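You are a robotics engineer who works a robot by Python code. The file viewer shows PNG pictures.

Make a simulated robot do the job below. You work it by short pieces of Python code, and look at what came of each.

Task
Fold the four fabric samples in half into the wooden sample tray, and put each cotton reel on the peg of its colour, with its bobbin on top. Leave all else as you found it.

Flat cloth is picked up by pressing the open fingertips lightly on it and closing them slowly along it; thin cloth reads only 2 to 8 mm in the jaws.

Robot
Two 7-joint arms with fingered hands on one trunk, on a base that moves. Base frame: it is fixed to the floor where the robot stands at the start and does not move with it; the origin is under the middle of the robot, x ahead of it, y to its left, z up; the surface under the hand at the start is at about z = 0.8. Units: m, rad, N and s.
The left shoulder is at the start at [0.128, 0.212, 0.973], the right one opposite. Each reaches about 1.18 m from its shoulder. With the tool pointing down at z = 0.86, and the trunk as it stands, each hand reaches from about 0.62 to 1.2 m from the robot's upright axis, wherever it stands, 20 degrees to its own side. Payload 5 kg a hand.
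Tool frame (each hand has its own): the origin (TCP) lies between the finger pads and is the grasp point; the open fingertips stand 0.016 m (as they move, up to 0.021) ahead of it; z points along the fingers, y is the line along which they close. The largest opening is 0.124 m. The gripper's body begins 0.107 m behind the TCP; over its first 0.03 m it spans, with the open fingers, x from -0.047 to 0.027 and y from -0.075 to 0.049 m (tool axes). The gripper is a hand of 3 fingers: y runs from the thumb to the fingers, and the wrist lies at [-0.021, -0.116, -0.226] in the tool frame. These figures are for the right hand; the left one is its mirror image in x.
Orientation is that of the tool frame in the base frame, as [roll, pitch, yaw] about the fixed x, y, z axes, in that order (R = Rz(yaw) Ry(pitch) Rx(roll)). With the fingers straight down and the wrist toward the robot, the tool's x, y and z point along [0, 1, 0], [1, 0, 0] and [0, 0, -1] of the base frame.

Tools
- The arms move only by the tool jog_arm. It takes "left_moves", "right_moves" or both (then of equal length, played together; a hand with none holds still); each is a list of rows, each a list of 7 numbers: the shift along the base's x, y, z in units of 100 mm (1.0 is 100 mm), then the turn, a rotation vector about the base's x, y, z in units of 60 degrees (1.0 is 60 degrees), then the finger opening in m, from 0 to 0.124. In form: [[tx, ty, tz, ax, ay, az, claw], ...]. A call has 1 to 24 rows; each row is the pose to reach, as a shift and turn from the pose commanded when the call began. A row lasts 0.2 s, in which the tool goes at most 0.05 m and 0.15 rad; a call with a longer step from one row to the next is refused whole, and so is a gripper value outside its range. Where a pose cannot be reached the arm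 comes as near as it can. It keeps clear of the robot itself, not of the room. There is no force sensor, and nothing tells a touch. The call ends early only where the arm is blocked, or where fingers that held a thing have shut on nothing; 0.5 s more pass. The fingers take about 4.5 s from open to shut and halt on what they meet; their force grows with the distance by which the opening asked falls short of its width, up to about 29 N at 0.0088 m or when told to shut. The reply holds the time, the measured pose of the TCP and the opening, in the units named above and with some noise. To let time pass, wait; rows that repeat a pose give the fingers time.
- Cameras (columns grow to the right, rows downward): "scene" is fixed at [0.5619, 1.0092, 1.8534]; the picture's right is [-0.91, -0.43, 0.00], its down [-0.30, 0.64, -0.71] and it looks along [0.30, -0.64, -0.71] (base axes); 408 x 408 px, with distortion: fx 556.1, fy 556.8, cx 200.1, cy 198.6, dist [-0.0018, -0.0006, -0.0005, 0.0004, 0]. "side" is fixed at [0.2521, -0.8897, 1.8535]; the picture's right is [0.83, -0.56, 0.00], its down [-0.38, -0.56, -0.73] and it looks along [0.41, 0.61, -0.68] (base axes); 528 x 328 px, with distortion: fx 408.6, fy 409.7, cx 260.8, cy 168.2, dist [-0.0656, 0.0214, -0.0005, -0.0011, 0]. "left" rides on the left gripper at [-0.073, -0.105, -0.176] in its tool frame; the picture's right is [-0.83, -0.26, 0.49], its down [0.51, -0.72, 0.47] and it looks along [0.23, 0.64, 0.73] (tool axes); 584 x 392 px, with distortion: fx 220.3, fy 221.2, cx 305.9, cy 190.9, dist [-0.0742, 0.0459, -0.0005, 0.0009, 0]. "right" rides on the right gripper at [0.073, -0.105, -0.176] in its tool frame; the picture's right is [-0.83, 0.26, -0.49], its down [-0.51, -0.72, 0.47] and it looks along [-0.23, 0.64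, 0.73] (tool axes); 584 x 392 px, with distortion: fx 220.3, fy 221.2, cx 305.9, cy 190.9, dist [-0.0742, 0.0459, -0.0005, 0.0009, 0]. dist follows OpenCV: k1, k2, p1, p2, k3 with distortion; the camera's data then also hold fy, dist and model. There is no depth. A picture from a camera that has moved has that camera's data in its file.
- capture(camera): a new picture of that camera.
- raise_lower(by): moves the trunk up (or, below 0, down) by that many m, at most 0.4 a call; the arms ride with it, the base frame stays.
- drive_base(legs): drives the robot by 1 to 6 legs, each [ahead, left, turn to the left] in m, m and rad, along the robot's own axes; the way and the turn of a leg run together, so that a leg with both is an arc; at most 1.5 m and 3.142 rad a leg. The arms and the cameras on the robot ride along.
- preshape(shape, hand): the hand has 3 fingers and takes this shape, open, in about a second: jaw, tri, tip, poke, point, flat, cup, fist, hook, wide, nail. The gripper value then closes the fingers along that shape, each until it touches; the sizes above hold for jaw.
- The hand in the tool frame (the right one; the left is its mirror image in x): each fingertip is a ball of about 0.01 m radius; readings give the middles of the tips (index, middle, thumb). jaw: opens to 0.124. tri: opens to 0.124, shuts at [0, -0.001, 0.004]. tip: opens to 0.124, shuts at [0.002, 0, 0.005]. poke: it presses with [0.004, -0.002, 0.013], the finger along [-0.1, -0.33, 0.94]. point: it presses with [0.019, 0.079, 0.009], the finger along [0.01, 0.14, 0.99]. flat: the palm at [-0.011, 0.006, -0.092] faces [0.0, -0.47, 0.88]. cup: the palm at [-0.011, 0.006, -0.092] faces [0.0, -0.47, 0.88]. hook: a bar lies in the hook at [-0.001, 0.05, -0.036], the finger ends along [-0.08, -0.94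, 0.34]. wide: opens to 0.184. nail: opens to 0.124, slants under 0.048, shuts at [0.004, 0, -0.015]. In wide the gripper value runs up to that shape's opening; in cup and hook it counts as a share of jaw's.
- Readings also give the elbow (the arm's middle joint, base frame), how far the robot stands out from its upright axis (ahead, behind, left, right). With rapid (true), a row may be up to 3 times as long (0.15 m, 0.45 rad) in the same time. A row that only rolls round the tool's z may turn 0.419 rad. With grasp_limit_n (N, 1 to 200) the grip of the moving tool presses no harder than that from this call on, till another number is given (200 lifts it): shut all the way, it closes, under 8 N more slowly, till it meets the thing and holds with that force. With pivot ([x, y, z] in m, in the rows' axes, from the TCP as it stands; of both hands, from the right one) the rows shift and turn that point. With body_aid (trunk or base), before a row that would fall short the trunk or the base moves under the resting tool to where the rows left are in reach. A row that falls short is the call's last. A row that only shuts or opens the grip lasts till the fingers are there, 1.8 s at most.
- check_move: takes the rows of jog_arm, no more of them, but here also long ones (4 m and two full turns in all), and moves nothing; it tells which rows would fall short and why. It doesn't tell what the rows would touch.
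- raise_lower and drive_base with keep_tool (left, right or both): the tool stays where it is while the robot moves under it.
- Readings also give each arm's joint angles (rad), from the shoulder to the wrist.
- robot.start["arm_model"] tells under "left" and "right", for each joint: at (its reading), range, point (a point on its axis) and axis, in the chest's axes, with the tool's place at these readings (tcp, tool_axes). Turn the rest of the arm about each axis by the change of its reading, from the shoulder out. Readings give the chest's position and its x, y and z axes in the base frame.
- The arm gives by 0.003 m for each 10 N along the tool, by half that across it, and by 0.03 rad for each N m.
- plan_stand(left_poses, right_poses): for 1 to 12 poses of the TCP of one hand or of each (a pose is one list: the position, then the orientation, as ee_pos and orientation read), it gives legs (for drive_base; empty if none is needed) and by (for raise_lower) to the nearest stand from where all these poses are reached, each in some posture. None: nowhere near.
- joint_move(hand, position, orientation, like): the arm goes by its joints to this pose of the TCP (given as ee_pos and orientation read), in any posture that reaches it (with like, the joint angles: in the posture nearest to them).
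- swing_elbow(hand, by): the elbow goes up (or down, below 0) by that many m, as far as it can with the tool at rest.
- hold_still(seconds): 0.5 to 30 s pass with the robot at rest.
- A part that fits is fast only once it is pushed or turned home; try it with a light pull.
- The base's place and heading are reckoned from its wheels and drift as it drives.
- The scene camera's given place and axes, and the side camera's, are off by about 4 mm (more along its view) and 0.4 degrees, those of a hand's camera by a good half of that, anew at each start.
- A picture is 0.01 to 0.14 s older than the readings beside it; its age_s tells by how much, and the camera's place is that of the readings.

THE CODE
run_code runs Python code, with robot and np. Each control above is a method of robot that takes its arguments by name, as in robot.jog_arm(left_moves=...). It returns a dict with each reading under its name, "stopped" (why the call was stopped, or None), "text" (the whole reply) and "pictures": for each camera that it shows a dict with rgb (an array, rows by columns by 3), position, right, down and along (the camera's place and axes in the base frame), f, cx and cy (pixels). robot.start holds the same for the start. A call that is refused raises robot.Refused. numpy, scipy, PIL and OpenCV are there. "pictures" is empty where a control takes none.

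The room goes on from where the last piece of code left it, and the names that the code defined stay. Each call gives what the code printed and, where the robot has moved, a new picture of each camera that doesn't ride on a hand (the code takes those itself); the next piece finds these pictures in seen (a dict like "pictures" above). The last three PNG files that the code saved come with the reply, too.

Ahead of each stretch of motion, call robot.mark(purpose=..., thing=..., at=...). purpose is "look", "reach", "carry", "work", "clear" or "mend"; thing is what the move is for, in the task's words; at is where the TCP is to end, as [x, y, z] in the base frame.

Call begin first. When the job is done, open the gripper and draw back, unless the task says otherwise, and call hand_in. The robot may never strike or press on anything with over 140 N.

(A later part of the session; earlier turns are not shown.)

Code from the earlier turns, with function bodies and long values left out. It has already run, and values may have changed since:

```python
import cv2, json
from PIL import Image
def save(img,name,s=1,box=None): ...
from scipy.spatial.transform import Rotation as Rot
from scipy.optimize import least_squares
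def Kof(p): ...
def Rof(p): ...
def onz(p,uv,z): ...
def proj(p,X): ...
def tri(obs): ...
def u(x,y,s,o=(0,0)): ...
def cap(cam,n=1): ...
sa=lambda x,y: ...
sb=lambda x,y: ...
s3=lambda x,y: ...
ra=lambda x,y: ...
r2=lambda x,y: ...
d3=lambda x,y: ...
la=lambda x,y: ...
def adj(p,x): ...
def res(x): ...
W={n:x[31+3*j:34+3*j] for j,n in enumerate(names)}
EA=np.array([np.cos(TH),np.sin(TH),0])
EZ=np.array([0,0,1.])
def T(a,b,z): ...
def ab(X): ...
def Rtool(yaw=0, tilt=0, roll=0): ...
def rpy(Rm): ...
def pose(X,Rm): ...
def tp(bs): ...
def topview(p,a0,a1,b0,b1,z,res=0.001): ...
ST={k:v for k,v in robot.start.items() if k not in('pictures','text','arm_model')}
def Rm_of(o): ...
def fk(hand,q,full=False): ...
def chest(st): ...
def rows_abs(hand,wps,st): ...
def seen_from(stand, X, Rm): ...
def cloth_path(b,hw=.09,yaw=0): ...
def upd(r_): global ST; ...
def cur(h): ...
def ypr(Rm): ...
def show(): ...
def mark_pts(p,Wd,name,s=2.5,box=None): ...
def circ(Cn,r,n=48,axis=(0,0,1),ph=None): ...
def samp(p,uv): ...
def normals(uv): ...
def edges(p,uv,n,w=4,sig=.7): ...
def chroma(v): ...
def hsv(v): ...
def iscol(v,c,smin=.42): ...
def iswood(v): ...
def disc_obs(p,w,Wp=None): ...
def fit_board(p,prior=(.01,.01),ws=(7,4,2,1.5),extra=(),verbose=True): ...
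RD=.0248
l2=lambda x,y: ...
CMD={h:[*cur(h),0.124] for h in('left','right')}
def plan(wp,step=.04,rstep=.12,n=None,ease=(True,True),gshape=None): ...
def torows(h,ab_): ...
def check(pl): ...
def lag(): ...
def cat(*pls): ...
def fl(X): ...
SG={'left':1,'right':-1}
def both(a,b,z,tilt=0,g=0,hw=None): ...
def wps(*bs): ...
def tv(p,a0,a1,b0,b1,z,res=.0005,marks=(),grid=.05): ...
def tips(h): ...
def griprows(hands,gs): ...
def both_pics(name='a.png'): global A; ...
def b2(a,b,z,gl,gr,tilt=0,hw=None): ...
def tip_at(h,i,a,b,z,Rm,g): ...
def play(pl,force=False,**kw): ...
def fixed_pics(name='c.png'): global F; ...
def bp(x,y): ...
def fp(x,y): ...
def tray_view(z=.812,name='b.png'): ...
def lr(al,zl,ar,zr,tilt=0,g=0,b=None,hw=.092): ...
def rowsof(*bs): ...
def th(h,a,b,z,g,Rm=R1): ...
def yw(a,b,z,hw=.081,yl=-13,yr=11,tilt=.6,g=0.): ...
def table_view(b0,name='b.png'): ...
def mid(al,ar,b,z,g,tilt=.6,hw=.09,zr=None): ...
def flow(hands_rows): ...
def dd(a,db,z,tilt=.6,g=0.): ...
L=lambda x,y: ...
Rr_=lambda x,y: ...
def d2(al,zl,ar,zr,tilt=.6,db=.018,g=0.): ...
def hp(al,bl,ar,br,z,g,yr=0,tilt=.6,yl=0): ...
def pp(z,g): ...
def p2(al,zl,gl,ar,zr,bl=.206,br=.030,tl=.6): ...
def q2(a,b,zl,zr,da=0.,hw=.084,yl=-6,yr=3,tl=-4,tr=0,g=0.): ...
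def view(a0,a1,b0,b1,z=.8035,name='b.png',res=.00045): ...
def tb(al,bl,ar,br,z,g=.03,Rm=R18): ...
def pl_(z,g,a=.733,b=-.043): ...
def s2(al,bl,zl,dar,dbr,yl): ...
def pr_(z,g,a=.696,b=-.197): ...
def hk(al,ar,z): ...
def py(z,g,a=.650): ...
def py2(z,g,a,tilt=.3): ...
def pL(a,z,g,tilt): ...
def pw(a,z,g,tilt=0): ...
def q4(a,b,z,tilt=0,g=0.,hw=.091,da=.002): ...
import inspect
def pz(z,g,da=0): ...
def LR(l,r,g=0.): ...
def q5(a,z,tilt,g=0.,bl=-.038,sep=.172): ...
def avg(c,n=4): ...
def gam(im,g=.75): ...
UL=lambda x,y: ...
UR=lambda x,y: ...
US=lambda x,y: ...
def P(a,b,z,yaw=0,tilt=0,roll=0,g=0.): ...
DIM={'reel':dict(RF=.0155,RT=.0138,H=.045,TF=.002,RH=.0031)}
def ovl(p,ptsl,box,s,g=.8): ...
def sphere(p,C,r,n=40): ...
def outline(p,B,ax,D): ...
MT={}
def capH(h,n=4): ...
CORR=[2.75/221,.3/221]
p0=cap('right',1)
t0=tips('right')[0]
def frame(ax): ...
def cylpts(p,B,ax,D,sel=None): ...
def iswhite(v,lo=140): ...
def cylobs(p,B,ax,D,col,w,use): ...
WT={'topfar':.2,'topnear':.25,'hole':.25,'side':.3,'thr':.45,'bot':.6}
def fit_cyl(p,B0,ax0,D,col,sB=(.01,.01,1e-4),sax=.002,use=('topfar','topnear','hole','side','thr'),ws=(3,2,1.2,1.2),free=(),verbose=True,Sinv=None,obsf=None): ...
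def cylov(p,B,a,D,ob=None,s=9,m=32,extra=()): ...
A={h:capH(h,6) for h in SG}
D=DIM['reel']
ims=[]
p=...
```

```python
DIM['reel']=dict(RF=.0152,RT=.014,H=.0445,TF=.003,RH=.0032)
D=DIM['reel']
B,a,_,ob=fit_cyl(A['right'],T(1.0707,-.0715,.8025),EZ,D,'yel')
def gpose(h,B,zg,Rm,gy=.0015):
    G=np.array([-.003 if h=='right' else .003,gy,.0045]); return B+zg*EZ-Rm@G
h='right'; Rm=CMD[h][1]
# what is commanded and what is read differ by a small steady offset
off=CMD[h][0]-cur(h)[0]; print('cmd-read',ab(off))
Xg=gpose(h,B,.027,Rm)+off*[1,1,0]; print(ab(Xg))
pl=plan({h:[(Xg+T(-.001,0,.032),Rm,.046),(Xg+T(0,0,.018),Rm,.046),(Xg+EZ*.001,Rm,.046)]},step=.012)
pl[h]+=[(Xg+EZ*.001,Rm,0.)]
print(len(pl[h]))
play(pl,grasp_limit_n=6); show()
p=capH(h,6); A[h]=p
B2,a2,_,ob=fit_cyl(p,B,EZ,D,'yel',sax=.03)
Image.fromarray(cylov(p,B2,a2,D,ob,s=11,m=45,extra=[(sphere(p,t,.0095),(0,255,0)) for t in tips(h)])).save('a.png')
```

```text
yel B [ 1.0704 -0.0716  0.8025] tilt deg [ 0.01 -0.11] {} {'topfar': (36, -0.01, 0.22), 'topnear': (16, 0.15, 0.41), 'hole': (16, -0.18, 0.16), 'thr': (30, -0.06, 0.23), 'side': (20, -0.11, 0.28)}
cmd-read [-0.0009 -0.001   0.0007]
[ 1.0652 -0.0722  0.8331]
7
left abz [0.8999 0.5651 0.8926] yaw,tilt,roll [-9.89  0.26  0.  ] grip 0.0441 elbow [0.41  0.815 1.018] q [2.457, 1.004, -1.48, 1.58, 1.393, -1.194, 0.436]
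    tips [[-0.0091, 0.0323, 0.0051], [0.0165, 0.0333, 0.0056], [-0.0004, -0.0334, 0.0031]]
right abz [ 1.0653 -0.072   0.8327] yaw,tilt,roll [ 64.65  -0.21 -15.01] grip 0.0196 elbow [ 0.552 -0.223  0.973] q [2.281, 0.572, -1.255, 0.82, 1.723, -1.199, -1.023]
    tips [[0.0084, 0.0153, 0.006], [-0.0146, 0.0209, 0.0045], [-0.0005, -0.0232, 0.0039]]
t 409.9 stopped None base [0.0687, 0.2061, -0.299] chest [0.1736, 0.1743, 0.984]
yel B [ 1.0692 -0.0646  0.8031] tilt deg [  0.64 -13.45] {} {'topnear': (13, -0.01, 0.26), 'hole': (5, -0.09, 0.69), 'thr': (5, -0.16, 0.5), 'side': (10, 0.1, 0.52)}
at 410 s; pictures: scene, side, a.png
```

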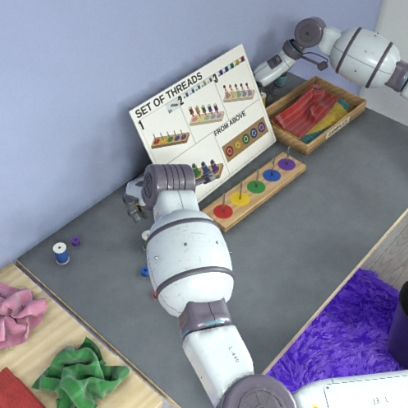

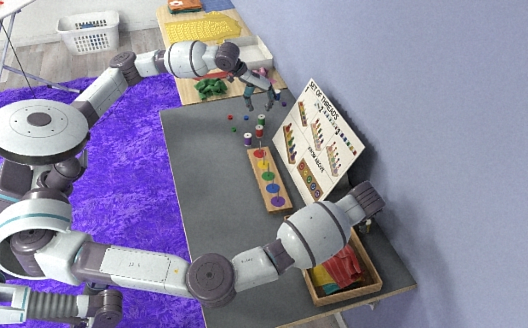

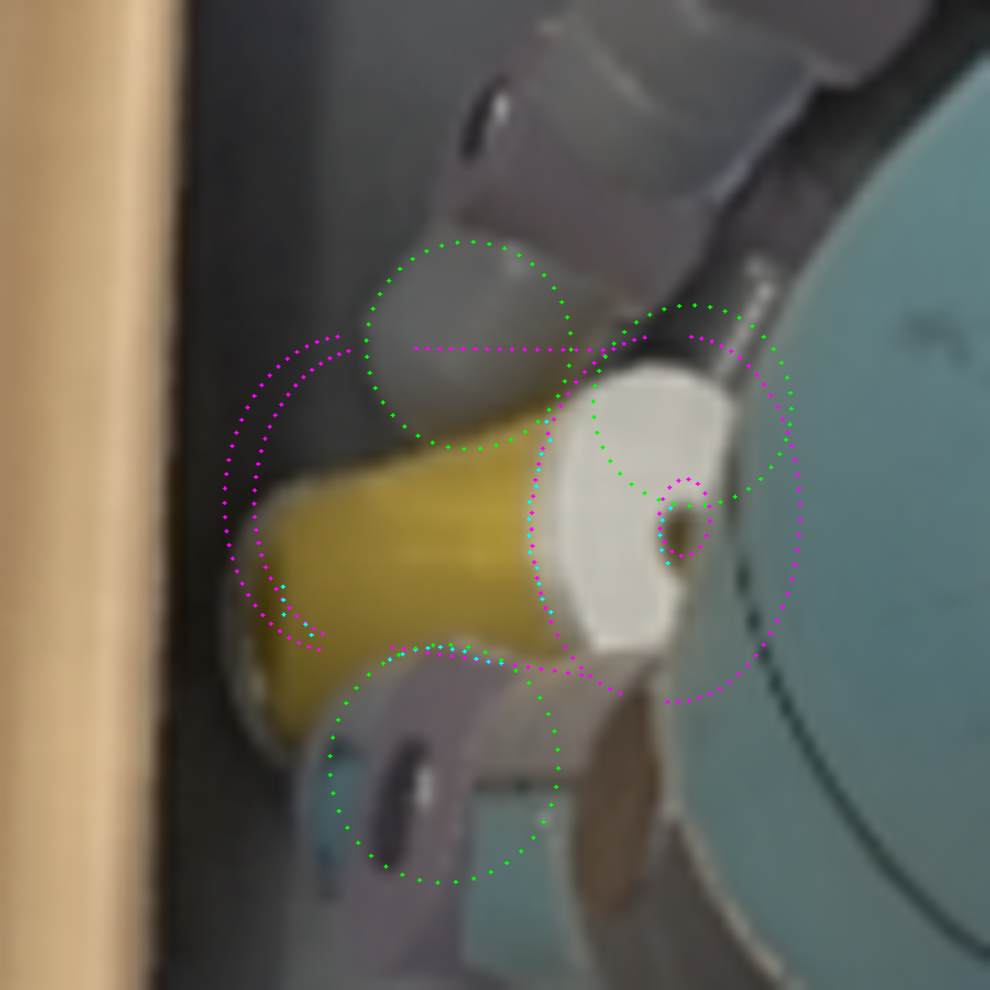

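```python
def gridcrop(p,box,s=12,g=.7,step=10):
    x0,y0,x1,y1=box
    im=cv2.resize(gam(p['rgb'][y0:y1,x0:x1],g),None,fx=s,fy=s,interpolation=cv2.INTER_CUBIC)
    for x in range((x0//step+1)*step,x1,step):
        cv2.putText(im,str(x),(int((x-x0+.5)*s)-14,12),0,.45,(255,255,0),1)
        for y in range((y0//step+1)*step,y1,step): cv2.drawMarker(im,(int((x-x0+.5)*s),int((y-y0+.5)*s)),(255,255,0),cv2.MARKER_CROSS,5,1)
    for y in range((y0//step+1)*step,y1,step): cv2.putText(im,str(y),(0,int((y-y0+.5)*s)+4),0,.45,(255,255,0),1)
    return im
Image.fromarray(gridcrop(p,(270,195,355,280))).save('a.png')
Image.fromarray(cylov(p,B,EZ,D,None,s=11,m=45)).save('b.png')
```

```text
at 410 s; pictures: a.png, b.png
```

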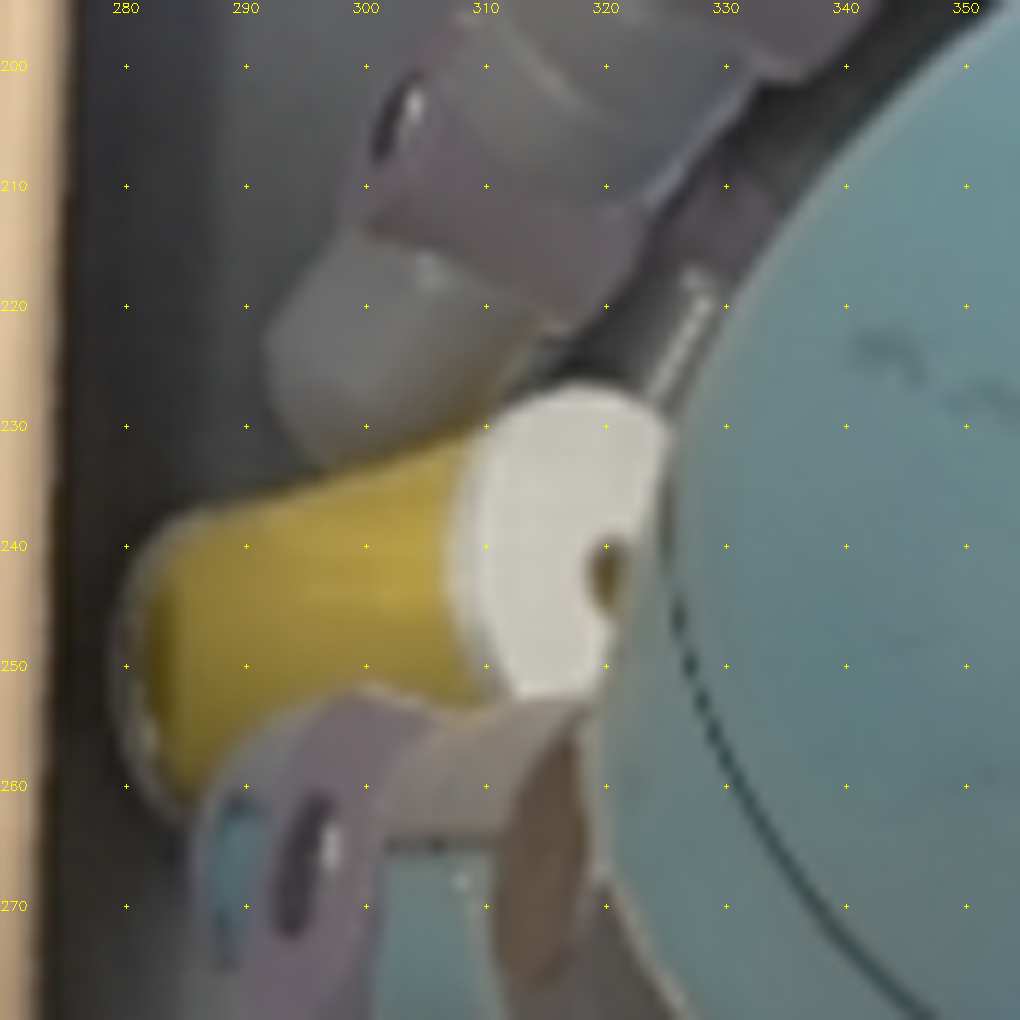

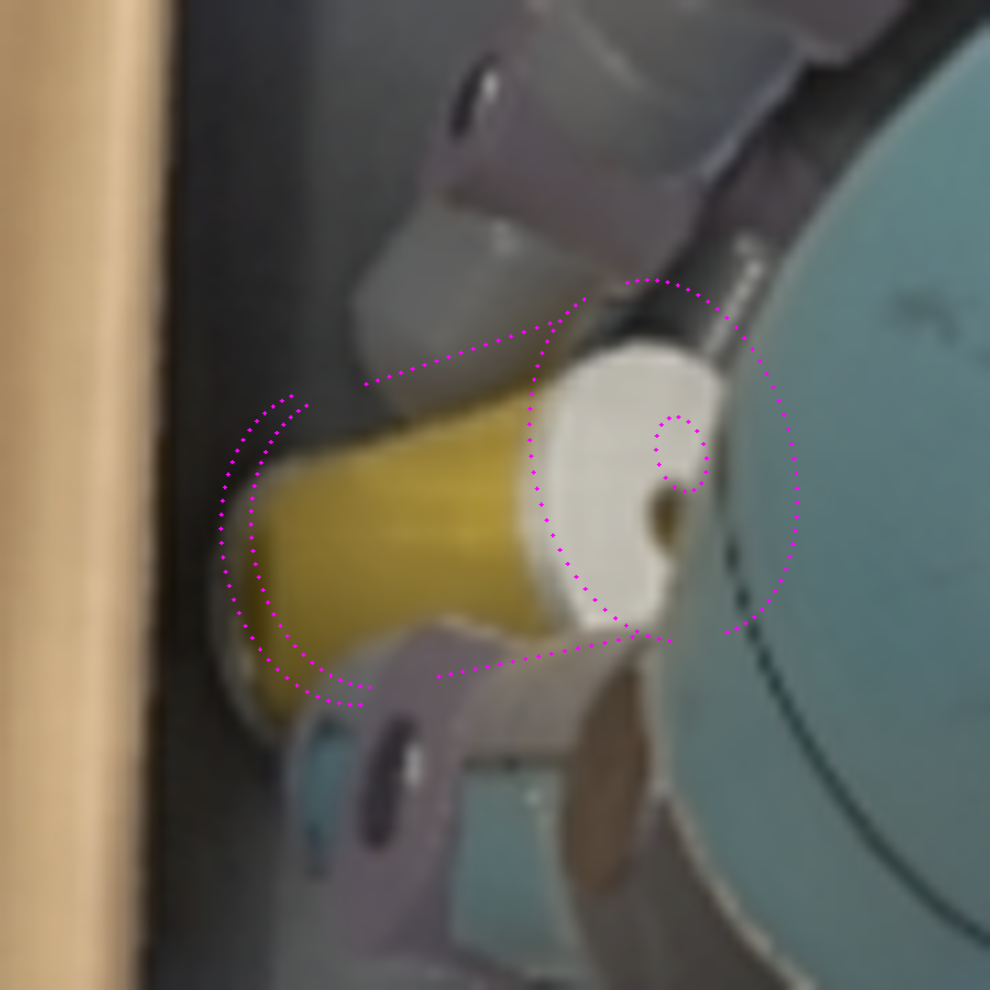

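```python
from matplotlib.path import Path as _P
```

```text
Traceback (most recent call last):
  File "code162", line 1, in <module>
    from matplotlib.path import Path as _P
ModuleNotFoundError: No module named 'matplotlib'
at 410 s; pictures: none, as the robot has not moved
```

```python
MASK={'poly':None}
def inmask(uv,margin=1.5):
    if MASK['poly'] is None: return np.zeros(len(uv),bool)
    c=np.array(MASK['poly'],np.float32)
    return np.array([cv2.pointPolygonTest(c,(float(q[0]),float(q[1])),True)>-margin for q in uv])
_cylobs=cylobs
def cylobs(p,B,ax,D,col,w,use):
    ob=_cylobs(p,B,ax,D,col,w,use); cp=cylpts(p,B,ax,D); out={}
    for k,(i,e,n) in ob.items():
        if len(i):
            m=~inmask(e)&~inmask(np.atleast_2d(proj(p,cp[k][0][i]))); i,e,n=i[m],e[m],n[m]
        out[k]=(i,e,n)
    return out
MR=[(345,200),(332,217),(326,229),(323.5,238),(321,247),(319,252.5),(312,253),(308,254),(303,252),(299,251.5),(293,254),(288,258),(285,263),(285,290),(360,290),(360,200)]
MASK['poly']=MR
Bi=onz(p,(320.6,242.6),.847)-[0,0,.0445]
for sz in(1e-4,.003):
    B2,a2,_,ob=fit_cyl(p,Bi,EZ,D,'yel',sB=(.01,.01,sz),sax=.1,use=('topfar','topnear','hole','side','thr','bot'))
    X,Rm=cur(h); print('in tool',Rm.T@(B2+a2*.027-X))
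    for t in tips(h):
        d=t-B2; print('  tip dist',np.linalg.norm(d-a2*(d@a2)).round(4),'height',(d@a2).round(4))
Image.fromarray(cylov(p,B2,a2,D,ob,s=13,m=38)).save('a.png')
```

```text
yel B [ 1.0691 -0.0782  0.8025] tilt deg [-0.22  0.96] {} {'topfar': (9, -0.07, 0.07), 'topnear': (13, -0.0, 0.27), 'hole': (7, 0.01, 0.11), 'bot': (24, -0.09, 0.24), 'thr': (10, -0.03, 0.38), 'side': (6, 0.05, 0.05)}
in tool [-0.0048 -0.0036  0.0046]
  tip dist 0.0226 height 0.0225
  tip dist 0.0262 height 0.0298
  tip dist 0.0201 height 0.0264
yel B [ 1.0684 -0.0784  0.8034] tilt deg [-0.44  0.88] {} {'topfar': (9, -0.02, 0.05), 'topnear': (13, 0.03, 0.26), 'hole': (7, -0.06, 0.08), 'bot': (24, -0.04, 0.21), 'thr': (11, -0.07, 0.5), 'side': (6, 0.03, 0.05)}
in tool [-0.0044 -0.0042  0.0035]
  tip dist 0.0228 height 0.0216
  tip dist 0.0271 height 0.0287
  tip dist 0.0193 height 0.0255
at 410 s; pictures: a.png
```

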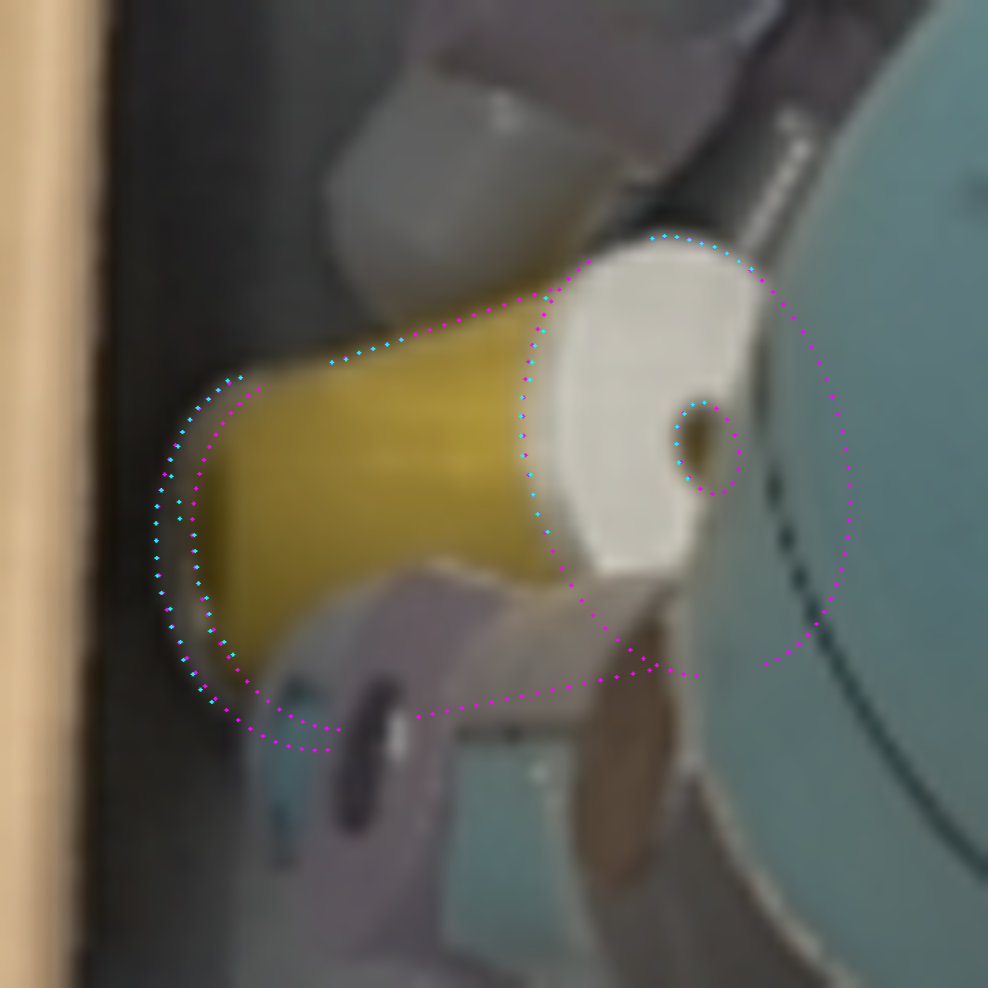

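```python
h='right'; MASK['poly']=MR
B2,a2,_,ob=fit_cyl(p,Bi,EZ,D,'yel',sB=(.01,.01,1e-4),sax=.02,use=('topfar','topnear','hole','side','thr','bot'))
def tocam(p,B,a): return Rof(p)@(B-p['position']),Rof(p)@a
def fromcam(p,c): return p['position']+Rof(p).T@c[0],Rof(p).T@c[1]
HELD={'right':tocam(p,B2,a2)}
X0,R0_,_=CMD[h]; Bt=R0_.T@(B2-X0)     # reel foot in the commanded tool frame
Rp=Rtool(30,0,-15); tip=W['tip_yel']; print(ab(tip))
Xh=tip+T(-.002,.003,.008)-Rp@Bt; print('hover',ab(Xh))
MASK['poly']=None
Bg,_,_,_=fit_cyl(A['left'],T(.9085,.5664,.8025),EZ,D,'grn')
RLg=Rtool(-32,0,0); XLg=gpose('left',Bg,.027,RLg,gy=-.001); print('left grasp',ab(XLg))
def campose(h,X,Rm,like):
    q=dict(like); q['position']=X+Rm@MNT[h][0]; q['right'],q['down'],q['along']=MNT[h][1]@Rm.T; return q
MNT={k:(cur(k)[1].T@(np.array(A[k]['position'])-cur(k)[0]),Rof(A[k])@cur(k)[1]) for k in SG}
q=campose('left',XLg,RLg,A['left']); print({k:proj(q,W[k]).round() for k in('tip_yel','peg_yel','peg_red','peg_grn')},proj(q,tip+EZ*.055))
robot.mark(purpose="carry",thing="yellow cotton reel",at=(Xh-EZ*.073).tolist())
g=0.
a0,b0_,z0=ab(X0)
wr=[P(a0,b0_,z0+.03,65,0,-15,g),P(a0-.018,b0_,.905,63,0,-15,g),P(.97,-.068,.937,56,0,-15,g),P(.875,-.02,.942,46,0,-15,g),P(.845,.14,.94,36,0,-15,g),(Xh+T(0,-.03,.008),Rtool(30.5,0,-15),g),(Xh,Rp,g)]
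XL0=CMD['left'][0]
wl=[(XL0,Rtool(-10.5),.046),(XL0*.8+.2*(XLg+EZ*.05),Rtool(-14),.046),(XL0*.4+.6*(XLg+EZ*.05),Rtool(-22),.046),(XLg+EZ*.042,Rtool(-29),.046),(XLg+EZ*.022,RLg,.046),(XLg+EZ*.004,RLg,.046),(XLg+EZ*.001,RLg,.046)]
pl=plan({'right':wr,'left':wl},step=.033); print(len(pl['left']),check(pl))
```

```text
yel B [ 1.0691 -0.0781  0.8025] tilt deg [-0.22  0.91] {} {'topfar': (9, -0.07, 0.07), 'topnear': (13, -0.01, 0.26), 'hole': (7, 0.01, 0.1), 'bot': (24, -0.09, 0.24), 'thr': (10, -0.04, 0.38), 'side': (6, 0.07, 0.05)}
[0.8434 0.3028 0.8874]
hover [0.8416 0.3129 0.927 ]
grn B [0.9082 0.5662 0.8024] tilt deg [-0.27 -0.05] {} {'topfar': (38, 0.03, 0.05), 'topnear': (18, -0.09, 0.1), 'hole': (16, 0.44, 0.07), 'thr': (28, 0.59, 0.19), 'side': (11, 0.03, 0.49)}
left grasp [0.9075 0.5631 0.8339]
{'tip_yel': array([525., -42.]), 'peg_yel': array([500.,  49.]), 'peg_red': array([466.,  98.]), 'peg_grn': array([540.,  -3.])} [ 607.4996 -251.4007]
21 every row is in reach
at 410 s; pictures: scene, side
```

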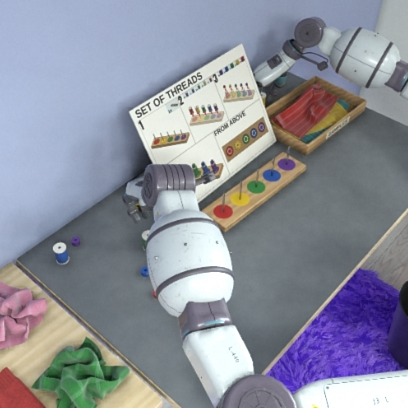

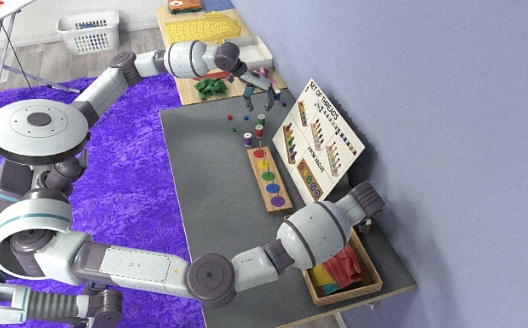

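```python
for yaw in(-10,-30,-50,-70):
  for z in(.835,.89,.94):
    q=campose('left',T(.905,.565,z),Rtool(yaw),A['left']); print(yaw,z,ab(q['position']).round(3),proj(q,tip).round(),proj(q,tip+EZ*.05).round(),proj(q,W['peg_yel']).round())
```

```text
-10 0.835 [0.789 0.512 1.011] [1052. -209.] [ 3631. -2288.] [691.  64.]
-10 0.89 [0.789 0.512 1.066] [714.  44.] [ 992. -165.] [615. 130.]
-10 0.94 [0.789 0.512 1.116] [630. 116.] [714.  44.] [582. 164.]
-30 0.835 [0.778 0.555 1.011] [539. -45.] [ 623. -239.] [509.  50.]
-30 0.89 [0.778 0.555 1.066] [512.  39.] [535. -35.] [498.  95.]
-30 0.94 [0.778 0.555 1.116] [500.  85.] [512.  39.] [491. 125.]
-50 0.835 [0.782 0.599 1.011] [409.  -5.] [405. -77.] [416.  53.]
-50 0.89 [0.782 0.599 1.066] [415.  46.] [410.   0.] [421.  88.]
-50 0.94 [0.782 0.599 1.116] [420.  79.] [415.  46.] [424. 113.]
-70 0.835 [0.801 0.639 1.011] [333.  26.] [316. -19.] [350.  68.]
-70 0.89 [0.801 0.639 1.066] [348.  62.] [335.  29.] [362.  96.]
-70 0.94 [0.801 0.639 1.116] [359.  89.] [348.  62.] [370. 117.]
at 410 s; pictures: none, as the robot has not moved
```

```python
XLw=T(.906,.563,.918)
fr=[0,.05,.2,.45,.75,.97,1]
wl=[(XL0*(1-f)+XLw*f,Rtool(-10-35*f),.046) for f in fr]
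pl=plan({'right':wr,'left':wl},step=.033); print(len(pl['left']))
play(pl); show()
A={k:capH(k,8) for k in SG}
save(np.hstack([A['left']['rgb'],A['right']['rgb']]),'a.png',1.4)
Image.fromarray(gridcrop(A['right'],(255,195,355,300),10)).save('b.png')
Image.fromarray(gridcrop(A['left'],(390,0,500,125),9)).save('c.png')
```

```text
21
left abz [0.9059 0.5625 0.9154] yaw,tilt,roll [-45.13   0.09   0.  ] grip 0.0441 elbow [0.437 0.795 1.012] q [2.414, 0.935, -1.372, 1.34, 1.805, -1.262, -0.38]
    tips [[-0.0091, 0.0323, 0.0051], [0.0165, 0.0333, 0.0056], [-0.0004, -0.0334, 0.0031]]
right abz [0.8424 0.3132 0.925 ] yaw,tilt,roll [ 29.82  -0.03 -15.13] grip 0.0199 elbow [ 0.581 -0.124  1.07 ] q [2.51, 0.353, -1.463, 1.641, 1.157, -1.429, 0.705]
    tips [[0.0088, 0.0151, 0.005], [-0.0164, 0.0199, 0.0054], [0.001, -0.0238, 0.0029]]
t 414.5 stopped None base [0.0687, 0.206, -0.299] chest [0.1738, 0.1743, 0.984]
at 414 s; pictures: scene, side, a.png, b.png, c.png
```

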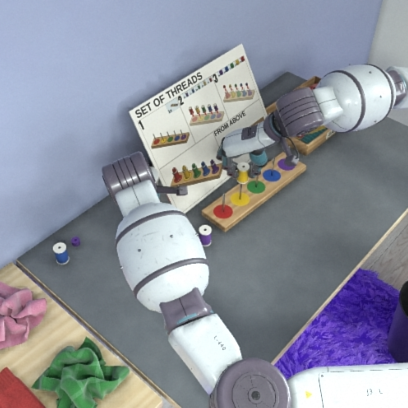

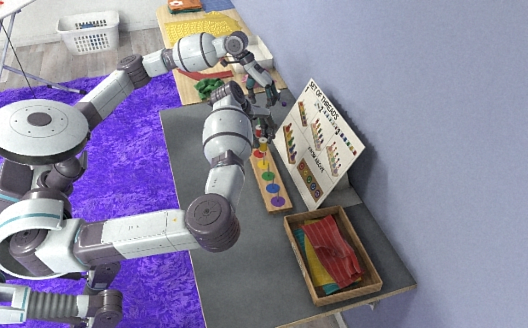

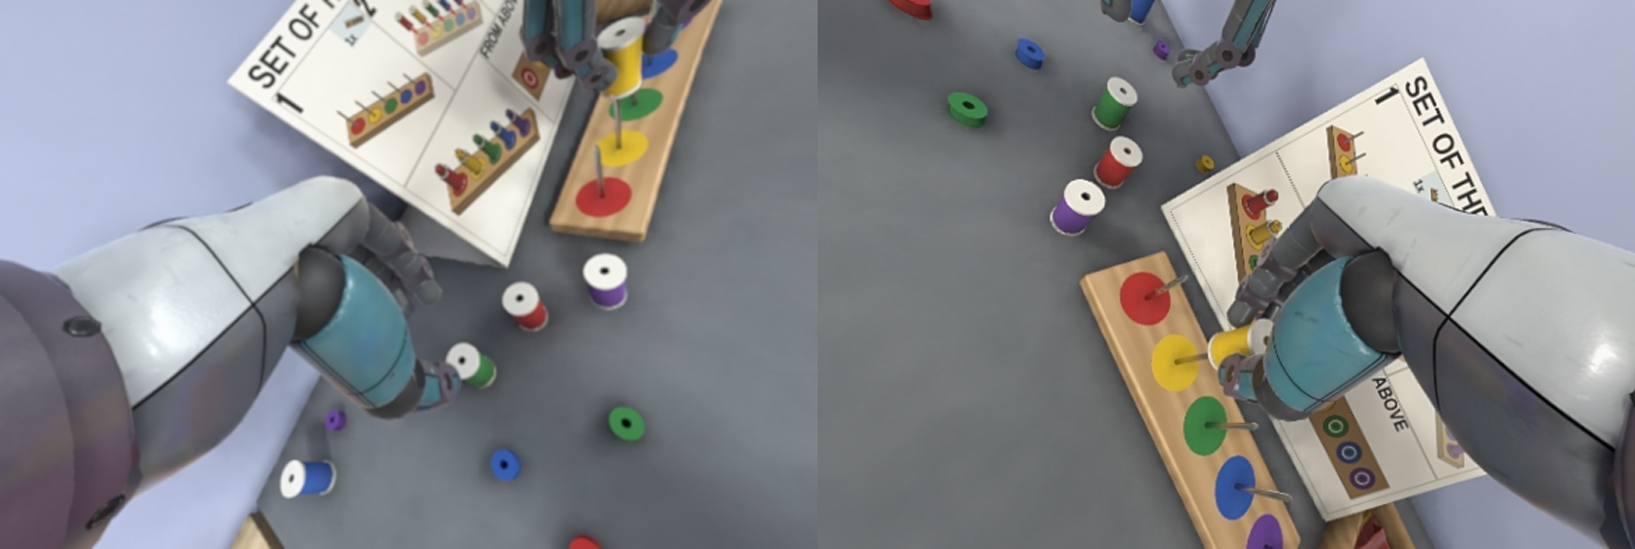

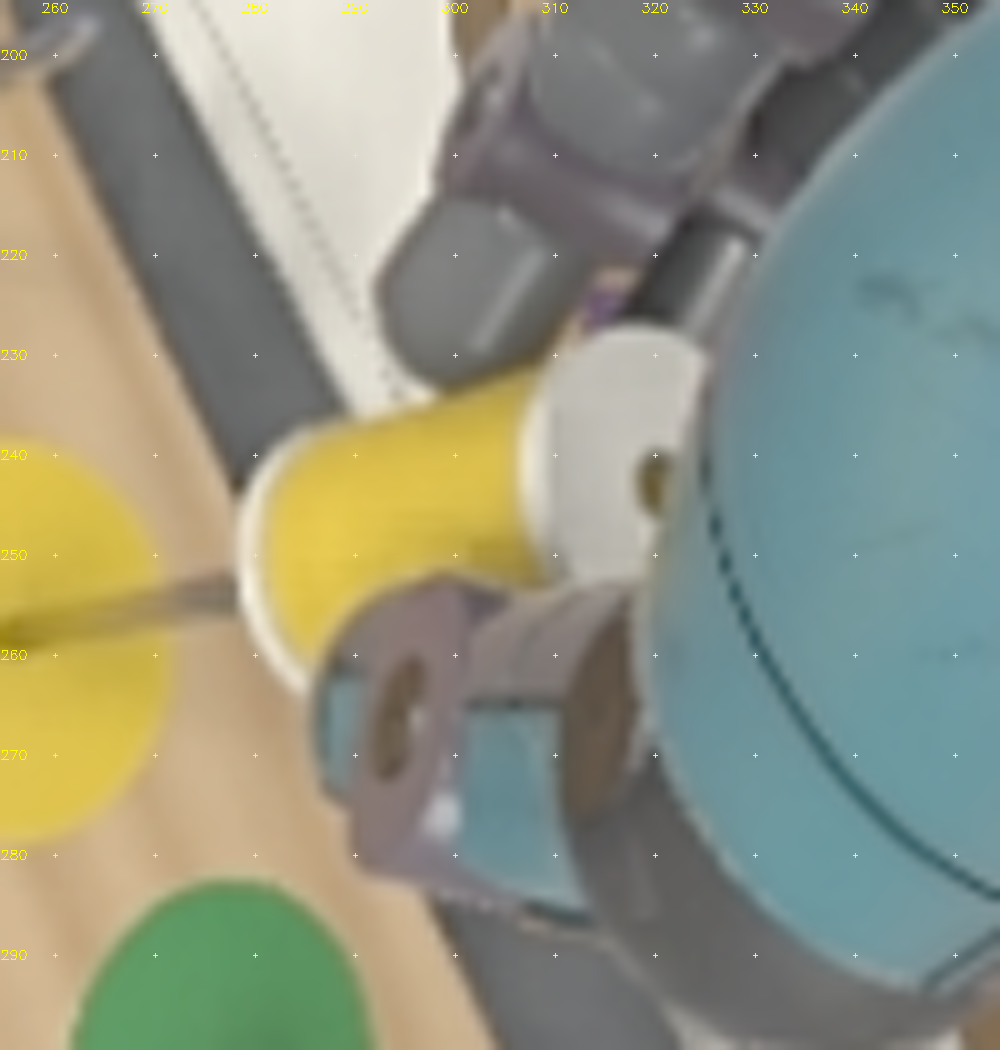

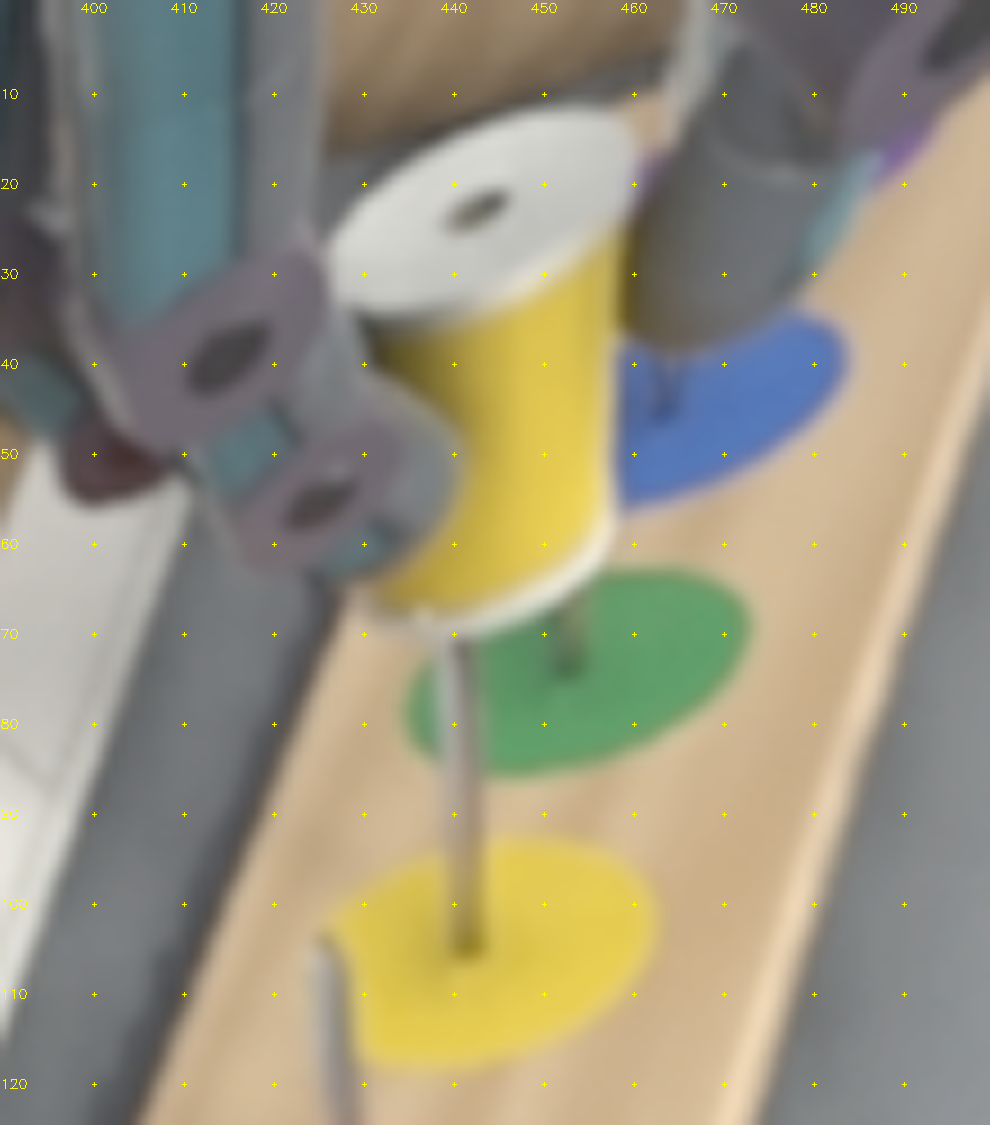

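```python
Q={}
for k in SG: Q[k],x=fit_board(A[k],ws=(9,5,2,1.5))
def fit_multi(views,B0,ax0,D,col,sB=(.01,.01,.01),sax=.05,ws=(2.5,1.5,1.2),free=(),verbose=True,obsf=None):
    e1,e2,a0=frame(ax0); x=np.zeros(5+len(free))
    def unpack(x):
        D2=dict(D)
        for i,k in enumerate(free): D2[k]=D[k]+x[5+i]
        a=a0+x[3]*e1+x[4]*e2; a/=np.linalg.norm(a)
        return B0+T(*x[:3])+(a0-a)*D['H']/2,a,D2
    for w in ws:
        B,a,D2=unpack(x); obs=[]
        for p,mask,use in views:
            MASK['poly']=mask; obs.append((obsf or cylobs)(p,B,a,D2,col,w,use))
        def resid(x):
            B,a,D2=unpack(x); out=[]
            for (p,_,_),ob in zip(views,obs):
                cp=cylpts(p,B,a,D2); out.append({k:np.sum((np.atleast_2d(proj(p,cp[k][0][i]))-e)*n,1) for k,(i,e,n) in ob.items() if len(i)})
            return out
        f=lambda x:np.concatenate([r/WT[k] for d in resid(x) for k,r in d.items()]+[np.tile(x[:3]/sB,9)/3,np.tile(x[3:5]/sax,9)/3,x[5:]/.002])
        x=least_squares(f,x,loss='soft_l1',x_scale=[.001]*3+[.01]*2+[.001]*len(free)).x
    B,a,D2=unpack(x)
    if verbose:
        print(col,'B',ab(B).round(4),'tilt deg',np.degrees(ab(a)[:2]).round(2),{k:round(float(D2[k]),5) for k in free})
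        for d in resid(x): print('    ',{k:(len(r),round(float(r.mean()),2),round(float(r.std()),2)) for k,r in d.items()})
    return B,a,D2,obs
ALL=('topfar','topnear','hole','side','thr','bot')
Bs,as_=fromcam(Q['right'],HELD['right']); print('by the right camera alone (range from the pick)',ab(Bs),ab(as_))
Xt,e=tri([(Q['right'],np.array([320.6,243.0])),(Q['left'],np.array([442.7,22.9]))]); print('top hole',ab(Xt),e)
ML=[(380,-5),(426,-5),(426,30),(431,40),(438,44),(441.5,50),(440,57),(432,65),(425,70),(380,70)]
views=[(Q['right'],MR,ALL),(Q['left'],ML,ALL)]
Bm,am,D2,obs=fit_multi(views,Xt-EZ*.0445,EZ,D,'yel',free=('RF','RT','H','TF','RH'))
def pegov(p,c): return [(proj(p,W['peg_'+c]+np.linspace(0,.065,14)[:,None]*EZ),(255,0,0)),(proj(p,circ(W['peg_'+c],RD,40)),(255,0,0))]
Image.fromarray(np.hstack([cylov(Q[k],Bm,am,D2,o,s=8,m=48,extra=pegov(Q[k],'yel')) for k,o in zip(('right','left'),obs)][:1])).save('a.png')
Image.fromarray(cylov(Q['left'],Bm,am,D2,obs[1],s=8,m=75,extra=pegov(Q['left'],'yel')+pegov(Q['left'],'red'))).save('b.png')
```

```text
board fit [('red', 63), ('yel', 49), ('grn', 34), ('blu', 25), ('pur', 0)] rms px 0.128 dpos abz [ 0.0057 -0.0017  0.0024] drot [ 0.07  0.21 -0.1 ] bias -0.12
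board fit [('red', 63), ('yel', 63), ('grn', 60), ('blu', 61), ('pur', 29)] rms px 0.117 dpos abz [ 0.0039 -0.0004 -0.0008] drot [-0.2   1.14 -0.25] bias -0.01
by the right camera alone (range from the pick) [0.8425 0.3029 0.8918] [0.0207 0.024  0.9995]
top hole [0.8395 0.3055 0.9393] [array([-0.3,  0. ]), array([-0.2, -0.2])]
yel B [0.8405 0.3032 0.8934] tilt deg [-0.21  1.83] {'RF': 0.01523, 'RT': 0.0141, 'H': 0.04539, 'TF': 0.00307, 'RH': 0.00337}
     {'topfar': (9, -0.04, 0.14), 'topnear': (12, 0.34, 0.07), 'hole': (7, -0.05, 0.16), 'bot': (24, 0.17, 0.28), 'thr': (19, -0.15, 0.11), 'side': (13, 0.08, 0.24)}
     {'topfar': (31, -0.04, 0.15), 'topnear': (11, -0.3, 0.06), 'hole': (15, 0.11, 0.34), 'bot': (24, -0.2, 0.36), 'thr': (24, 0.15, 0.38), 'side': (2, -0.86, 0.01)}
at 414 s; pictures: a.png, b.png
```

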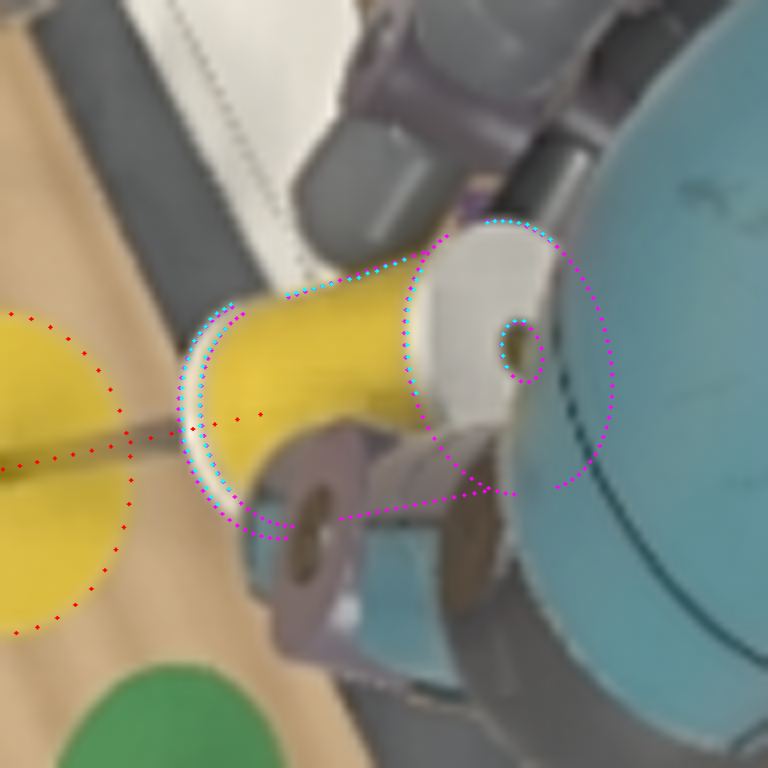

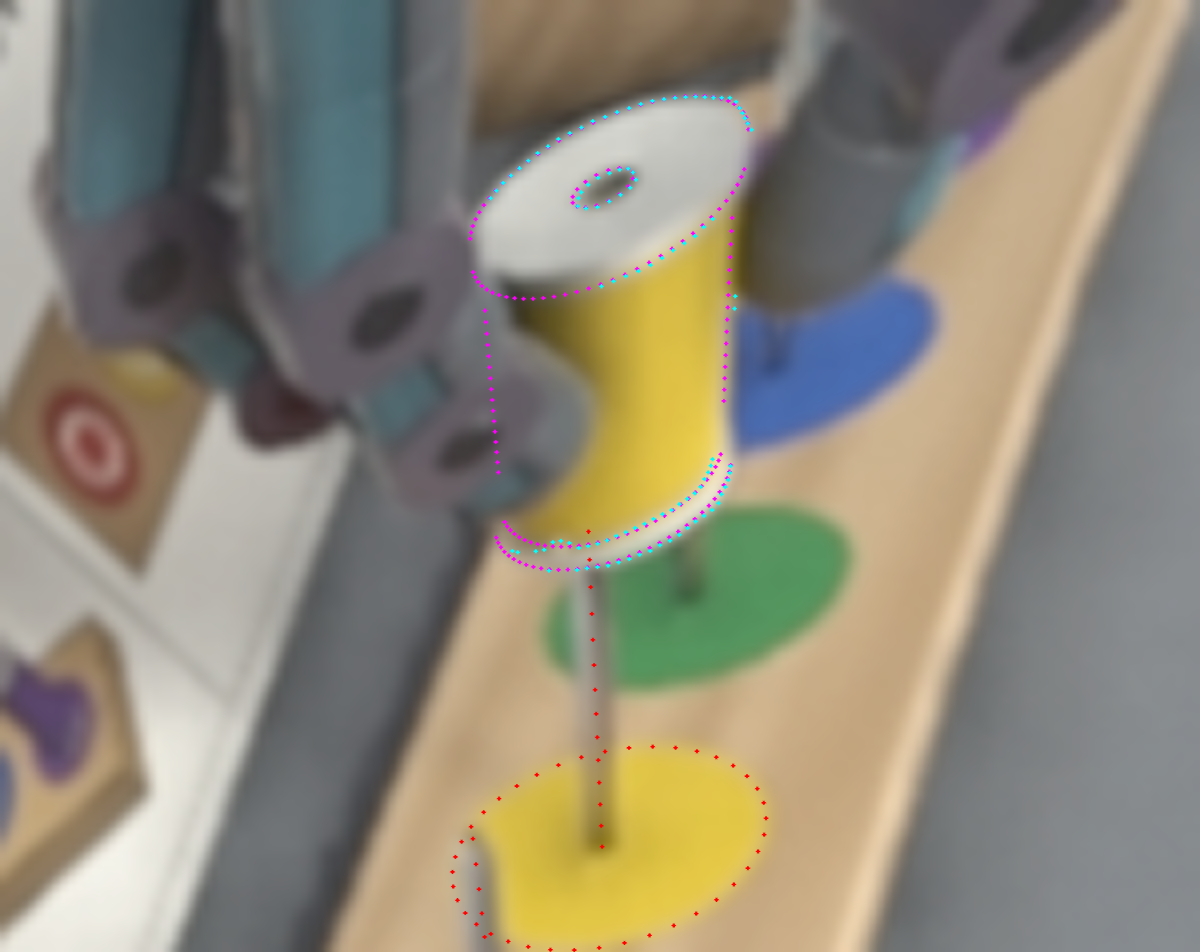

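```python
DIM['reel']=dict(RF=.0152,RT=.0141,H=.045,TF=.003,RH=.0033); D=DIM['reel']
def corrected(h,Bm,am,target,gain=.85):
    """commanded pose that stands the held thing upright with its foot over target (same height)"""
    X0,R0_,g=CMD[h]; rv=np.cross(am,EZ)*gain; Rr=Rot.from_rotvec(rv).as_matrix()
    sh=(target-Bm)*[1,1,0]
    return Bm+Rr@(X0-Bm)+sh,Rr@R0_
h='right'; Xc,Rc=corrected(h,Bm,am,W['tip_yel']); print(ab(Xc-CMD[h][0]),ypr(Rc))
play({h:[(Xc-EZ*d,Rc,0.) for d in(.0005,.002,.005,.009,.013,.015)]}); show()
A={k:capH(k,8) for k in SG}
for k in SG: Q[k],x=fit_board(A[k],ws=(9,5,2,1.5))
ML2=[(x_,y_+10) for x_,y_ in ML]; ML2[0]=(380,-5); ML2[1]=(426,-5)
Bm,am,D2,obs=fit_multi([(Q['right'],MR,ALL),(Q['left'],ML2,ALL)],W['tip_yel']-EZ*.009,EZ,D,'yel')
print('foot - peg',ab(Bm-W['tip_yel']))
Image.fromarray(np.hstack([cylov(Q[k],Bm,am,D2,o,s=8,m=40,extra=pegov(Q[k],'yel')) for k,o in zip(('right','left'),obs)])).save('a.png')
```

```text
[ 0.003  -0.0013  0.0002] [ 29.8421   0.6403 -13.5577]
left abz [0.9053 0.5626 0.9154] yaw,tilt,roll [-45.01   0.09   0.  ] grip 0.0441 elbow [0.437 0.795 1.012] q [2.414, 0.935, -1.372, 1.34, 1.805, -1.26, -0.379]
    tips [[-0.0091, 0.0323, 0.0051], [0.0165, 0.0333, 0.0056], [-0.0004, -0.0334, 0.0031]]
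right abz [0.8448 0.3122 0.9102] yaw,tilt,roll [ 29.7    0.49 -13.81] grip 0.0199 elbow [ 0.581 -0.13   1.059] q [2.489, 0.365, -1.468, 1.651, 1.147, -1.398, 0.719]
    tips [[0.0088, 0.0151, 0.005], [-0.0164, 0.0199, 0.0054], [0.001, -0.0238, 0.0029]]
t 416.1 stopped None base [0.0686, 0.2061, -0.299] chest [0.173, 0.1743, 0.984]
board fit [('red', 63), ('yel', 49), ('grn', 34), ('blu', 20), ('pur', 10)] rms px 0.124 dpos abz [ 0.006  -0.0018  0.0025] drot [ 0.04  0.26 -0.1 ] bias -0.14
board fit [('red', 62), ('yel', 58), ('grn', 61), ('blu', 62), ('pur', 24)] rms px 0.092 dpos abz [ 0.0015  0.0004 -0.0021] drot [-0.43  0.61 -0.28] bias 0.02
yel B [0.8426 0.3031 0.8791] tilt deg [-0.78  0.97] {}
     {'topfar': (8, 0.07, 0.09), 'topnear': (11, 0.03, 0.1), 'hole': (7, -0.27, 0.09), 'bot': (24, -0.2, 0.21), 'thr': (19, -0.5, 0.19), 'side': (12, 0.14, 0.19)}
     {'topfar': (27, -0.09, 0.22), 'topnear': (15, -0.14, 0.17), 'hole': (16, 0.14, 0.18), 'bot': (26, -0.04, 0.29), 'thr': (19, 0.2, 0.45), 'side': (4, 0.54, 0.11)}
foot - peg [-0.0008  0.0003 -0.0083]
at 416 s; pictures: scene, side, a.png
```

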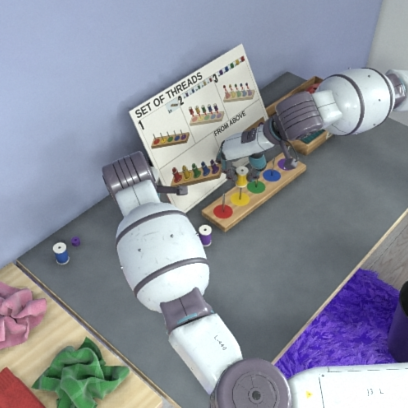

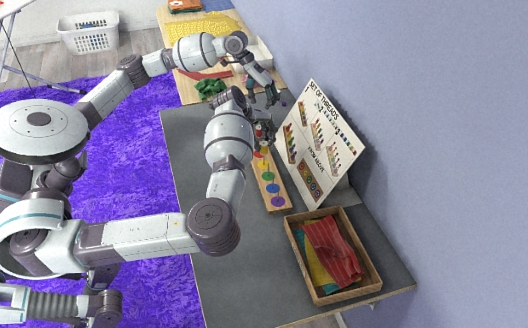

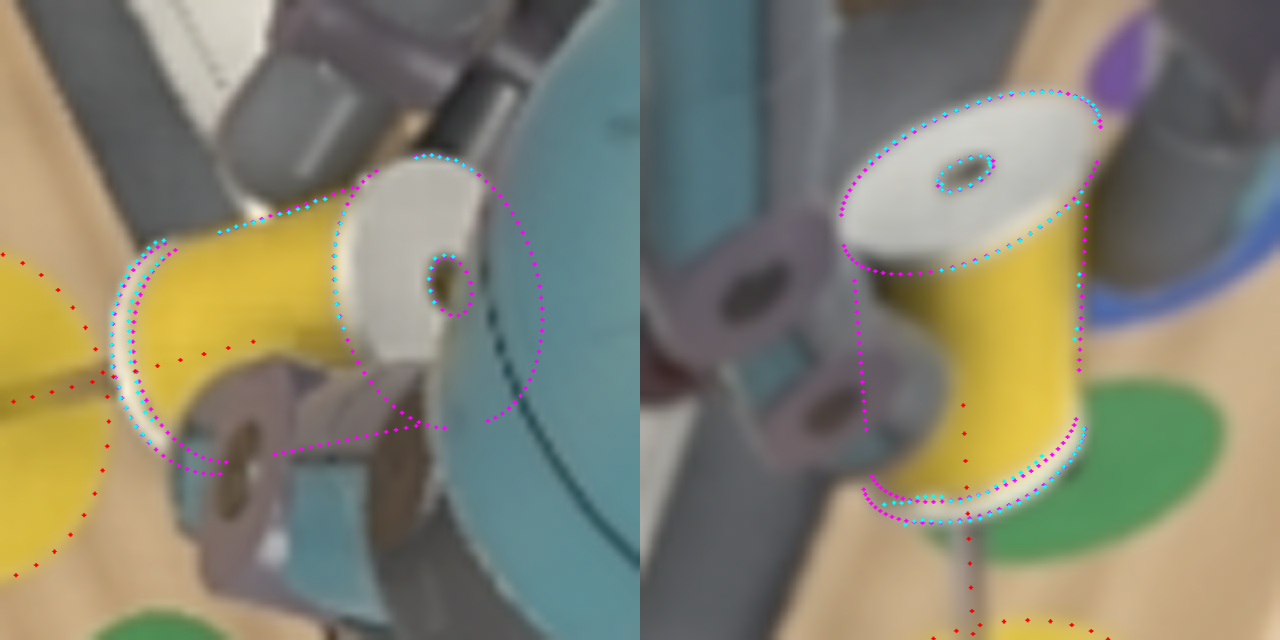

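```python
print('single',ab(fromcam(Q['right'],HELD['right'])[0]-W['tip_yel']))
CAL=[('yel_in',dict(A),dict(ST))]
Xc,Rc=corrected(h,Bm,am,W['tip_yel'],gain=.6); dz=Bm[2]-.8224-.0005
pl=plan({h:[(Xc-EZ*.008,Rc,0.),(Xc-EZ*dz,Rc,0.)]},step=.012); print(len(pl[h]))
play(pl); show()
A={k:capH(k,8) for k in SG}; CAL.append(('yel_down',dict(A),dict(ST)))
for k in SG: Q[k],x=fit_board(A[k],ws=(9,5,2,1.5))
ML3=[(380,0),(427,0),(427,70),(432,80),(439,84),(442,90),(440,97),(433,103),(425,106),(380,106)]
Bm,am,D2,obs=fit_multi([(Q['right'],MR,ALL),(Q['left'],ML3,ALL)],W['peg_yel'],EZ,D,'yel')
print('foot - disc',ab(Bm-W['peg_yel']),'single',ab(fromcam(Q['right'],HELD['right'])[0]-W['peg_yel']))
Image.fromarray(np.hstack([cylov(Q[k],Bm,am,D2,o,s=8,m=45,extra=pegov(Q[k],'yel')) for k,o in zip(('right','left'),obs)])).save('a.png')
```

```text
single [ 0.0009  0.0003 -0.0104]
7
left abz [0.9057 0.5626 0.9156] yaw,tilt,roll [-45.01   0.09   0.  ] grip 0.0441 elbow [0.437 0.795 1.013] q [2.412, 0.935, -1.372, 1.34, 1.805, -1.26, -0.379]
    tips [[-0.0091, 0.0323, 0.0051], [0.0165, 0.0333, 0.0056], [-0.0004, -0.0334, 0.0031]]
right abz [0.8461 0.3112 0.8549] yaw,tilt,roll [ 29.82   0.44 -13.18] grip 0.0199 elbow [ 0.583 -0.137  1.03 ] q [2.424, 0.38, -1.503, 1.682, 1.086, -1.353, 0.756]
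    tips [[0.0088, 0.0151, 0.005], [-0.0164, 0.0199, 0.0054], [0.001, -0.0238, 0.0029]]
t 417.9 stopped None base [0.0687, 0.2061, -0.299] chest [0.1735, 0.1745, 0.9851]
board fit [('red', 63), ('yel', 30), ('grn', 0), ('blu', 18), ('pur', 4)] rms px 0.106 dpos abz [ 0.0056 -0.002   0.0002] drot [-0.16  0.27 -0.01] bias -0.19
board fit [('red', 63), ('yel', 33), ('grn', 40), ('blu', 53), ('pur', 11)] rms px 0.11 dpos abz [ 0.0029  0.0003 -0.0015] drot [-0.31  0.9  -0.31] bias 0.03
yel B [0.844  0.3025 0.8231] tilt deg [0.17 0.16] {}
     {'topfar': (8, -0.01, 0.11), 'topnear': (12, 0.12, 0.08), 'hole': (7, -0.34, 0.15), 'bot': (24, -0.21, 0.24), 'thr': (21, 0.11, 0.27), 'side': (6, 0.21, 0.16)}
     {'topfar': (22, 0.02, 0.09), 'topnear': (8, -0.35, 0.09), 'hole': (13, 0.02, 0.14), 'bot': (33, -0.46, 0.27), 'thr': (20, 0.44, 0.2)}
foot - disc [ 0.0007 -0.0003  0.0007] single [ 0.0023 -0.0003 -0.0011]
at 418 s; pictures: scene, side, a.png
```

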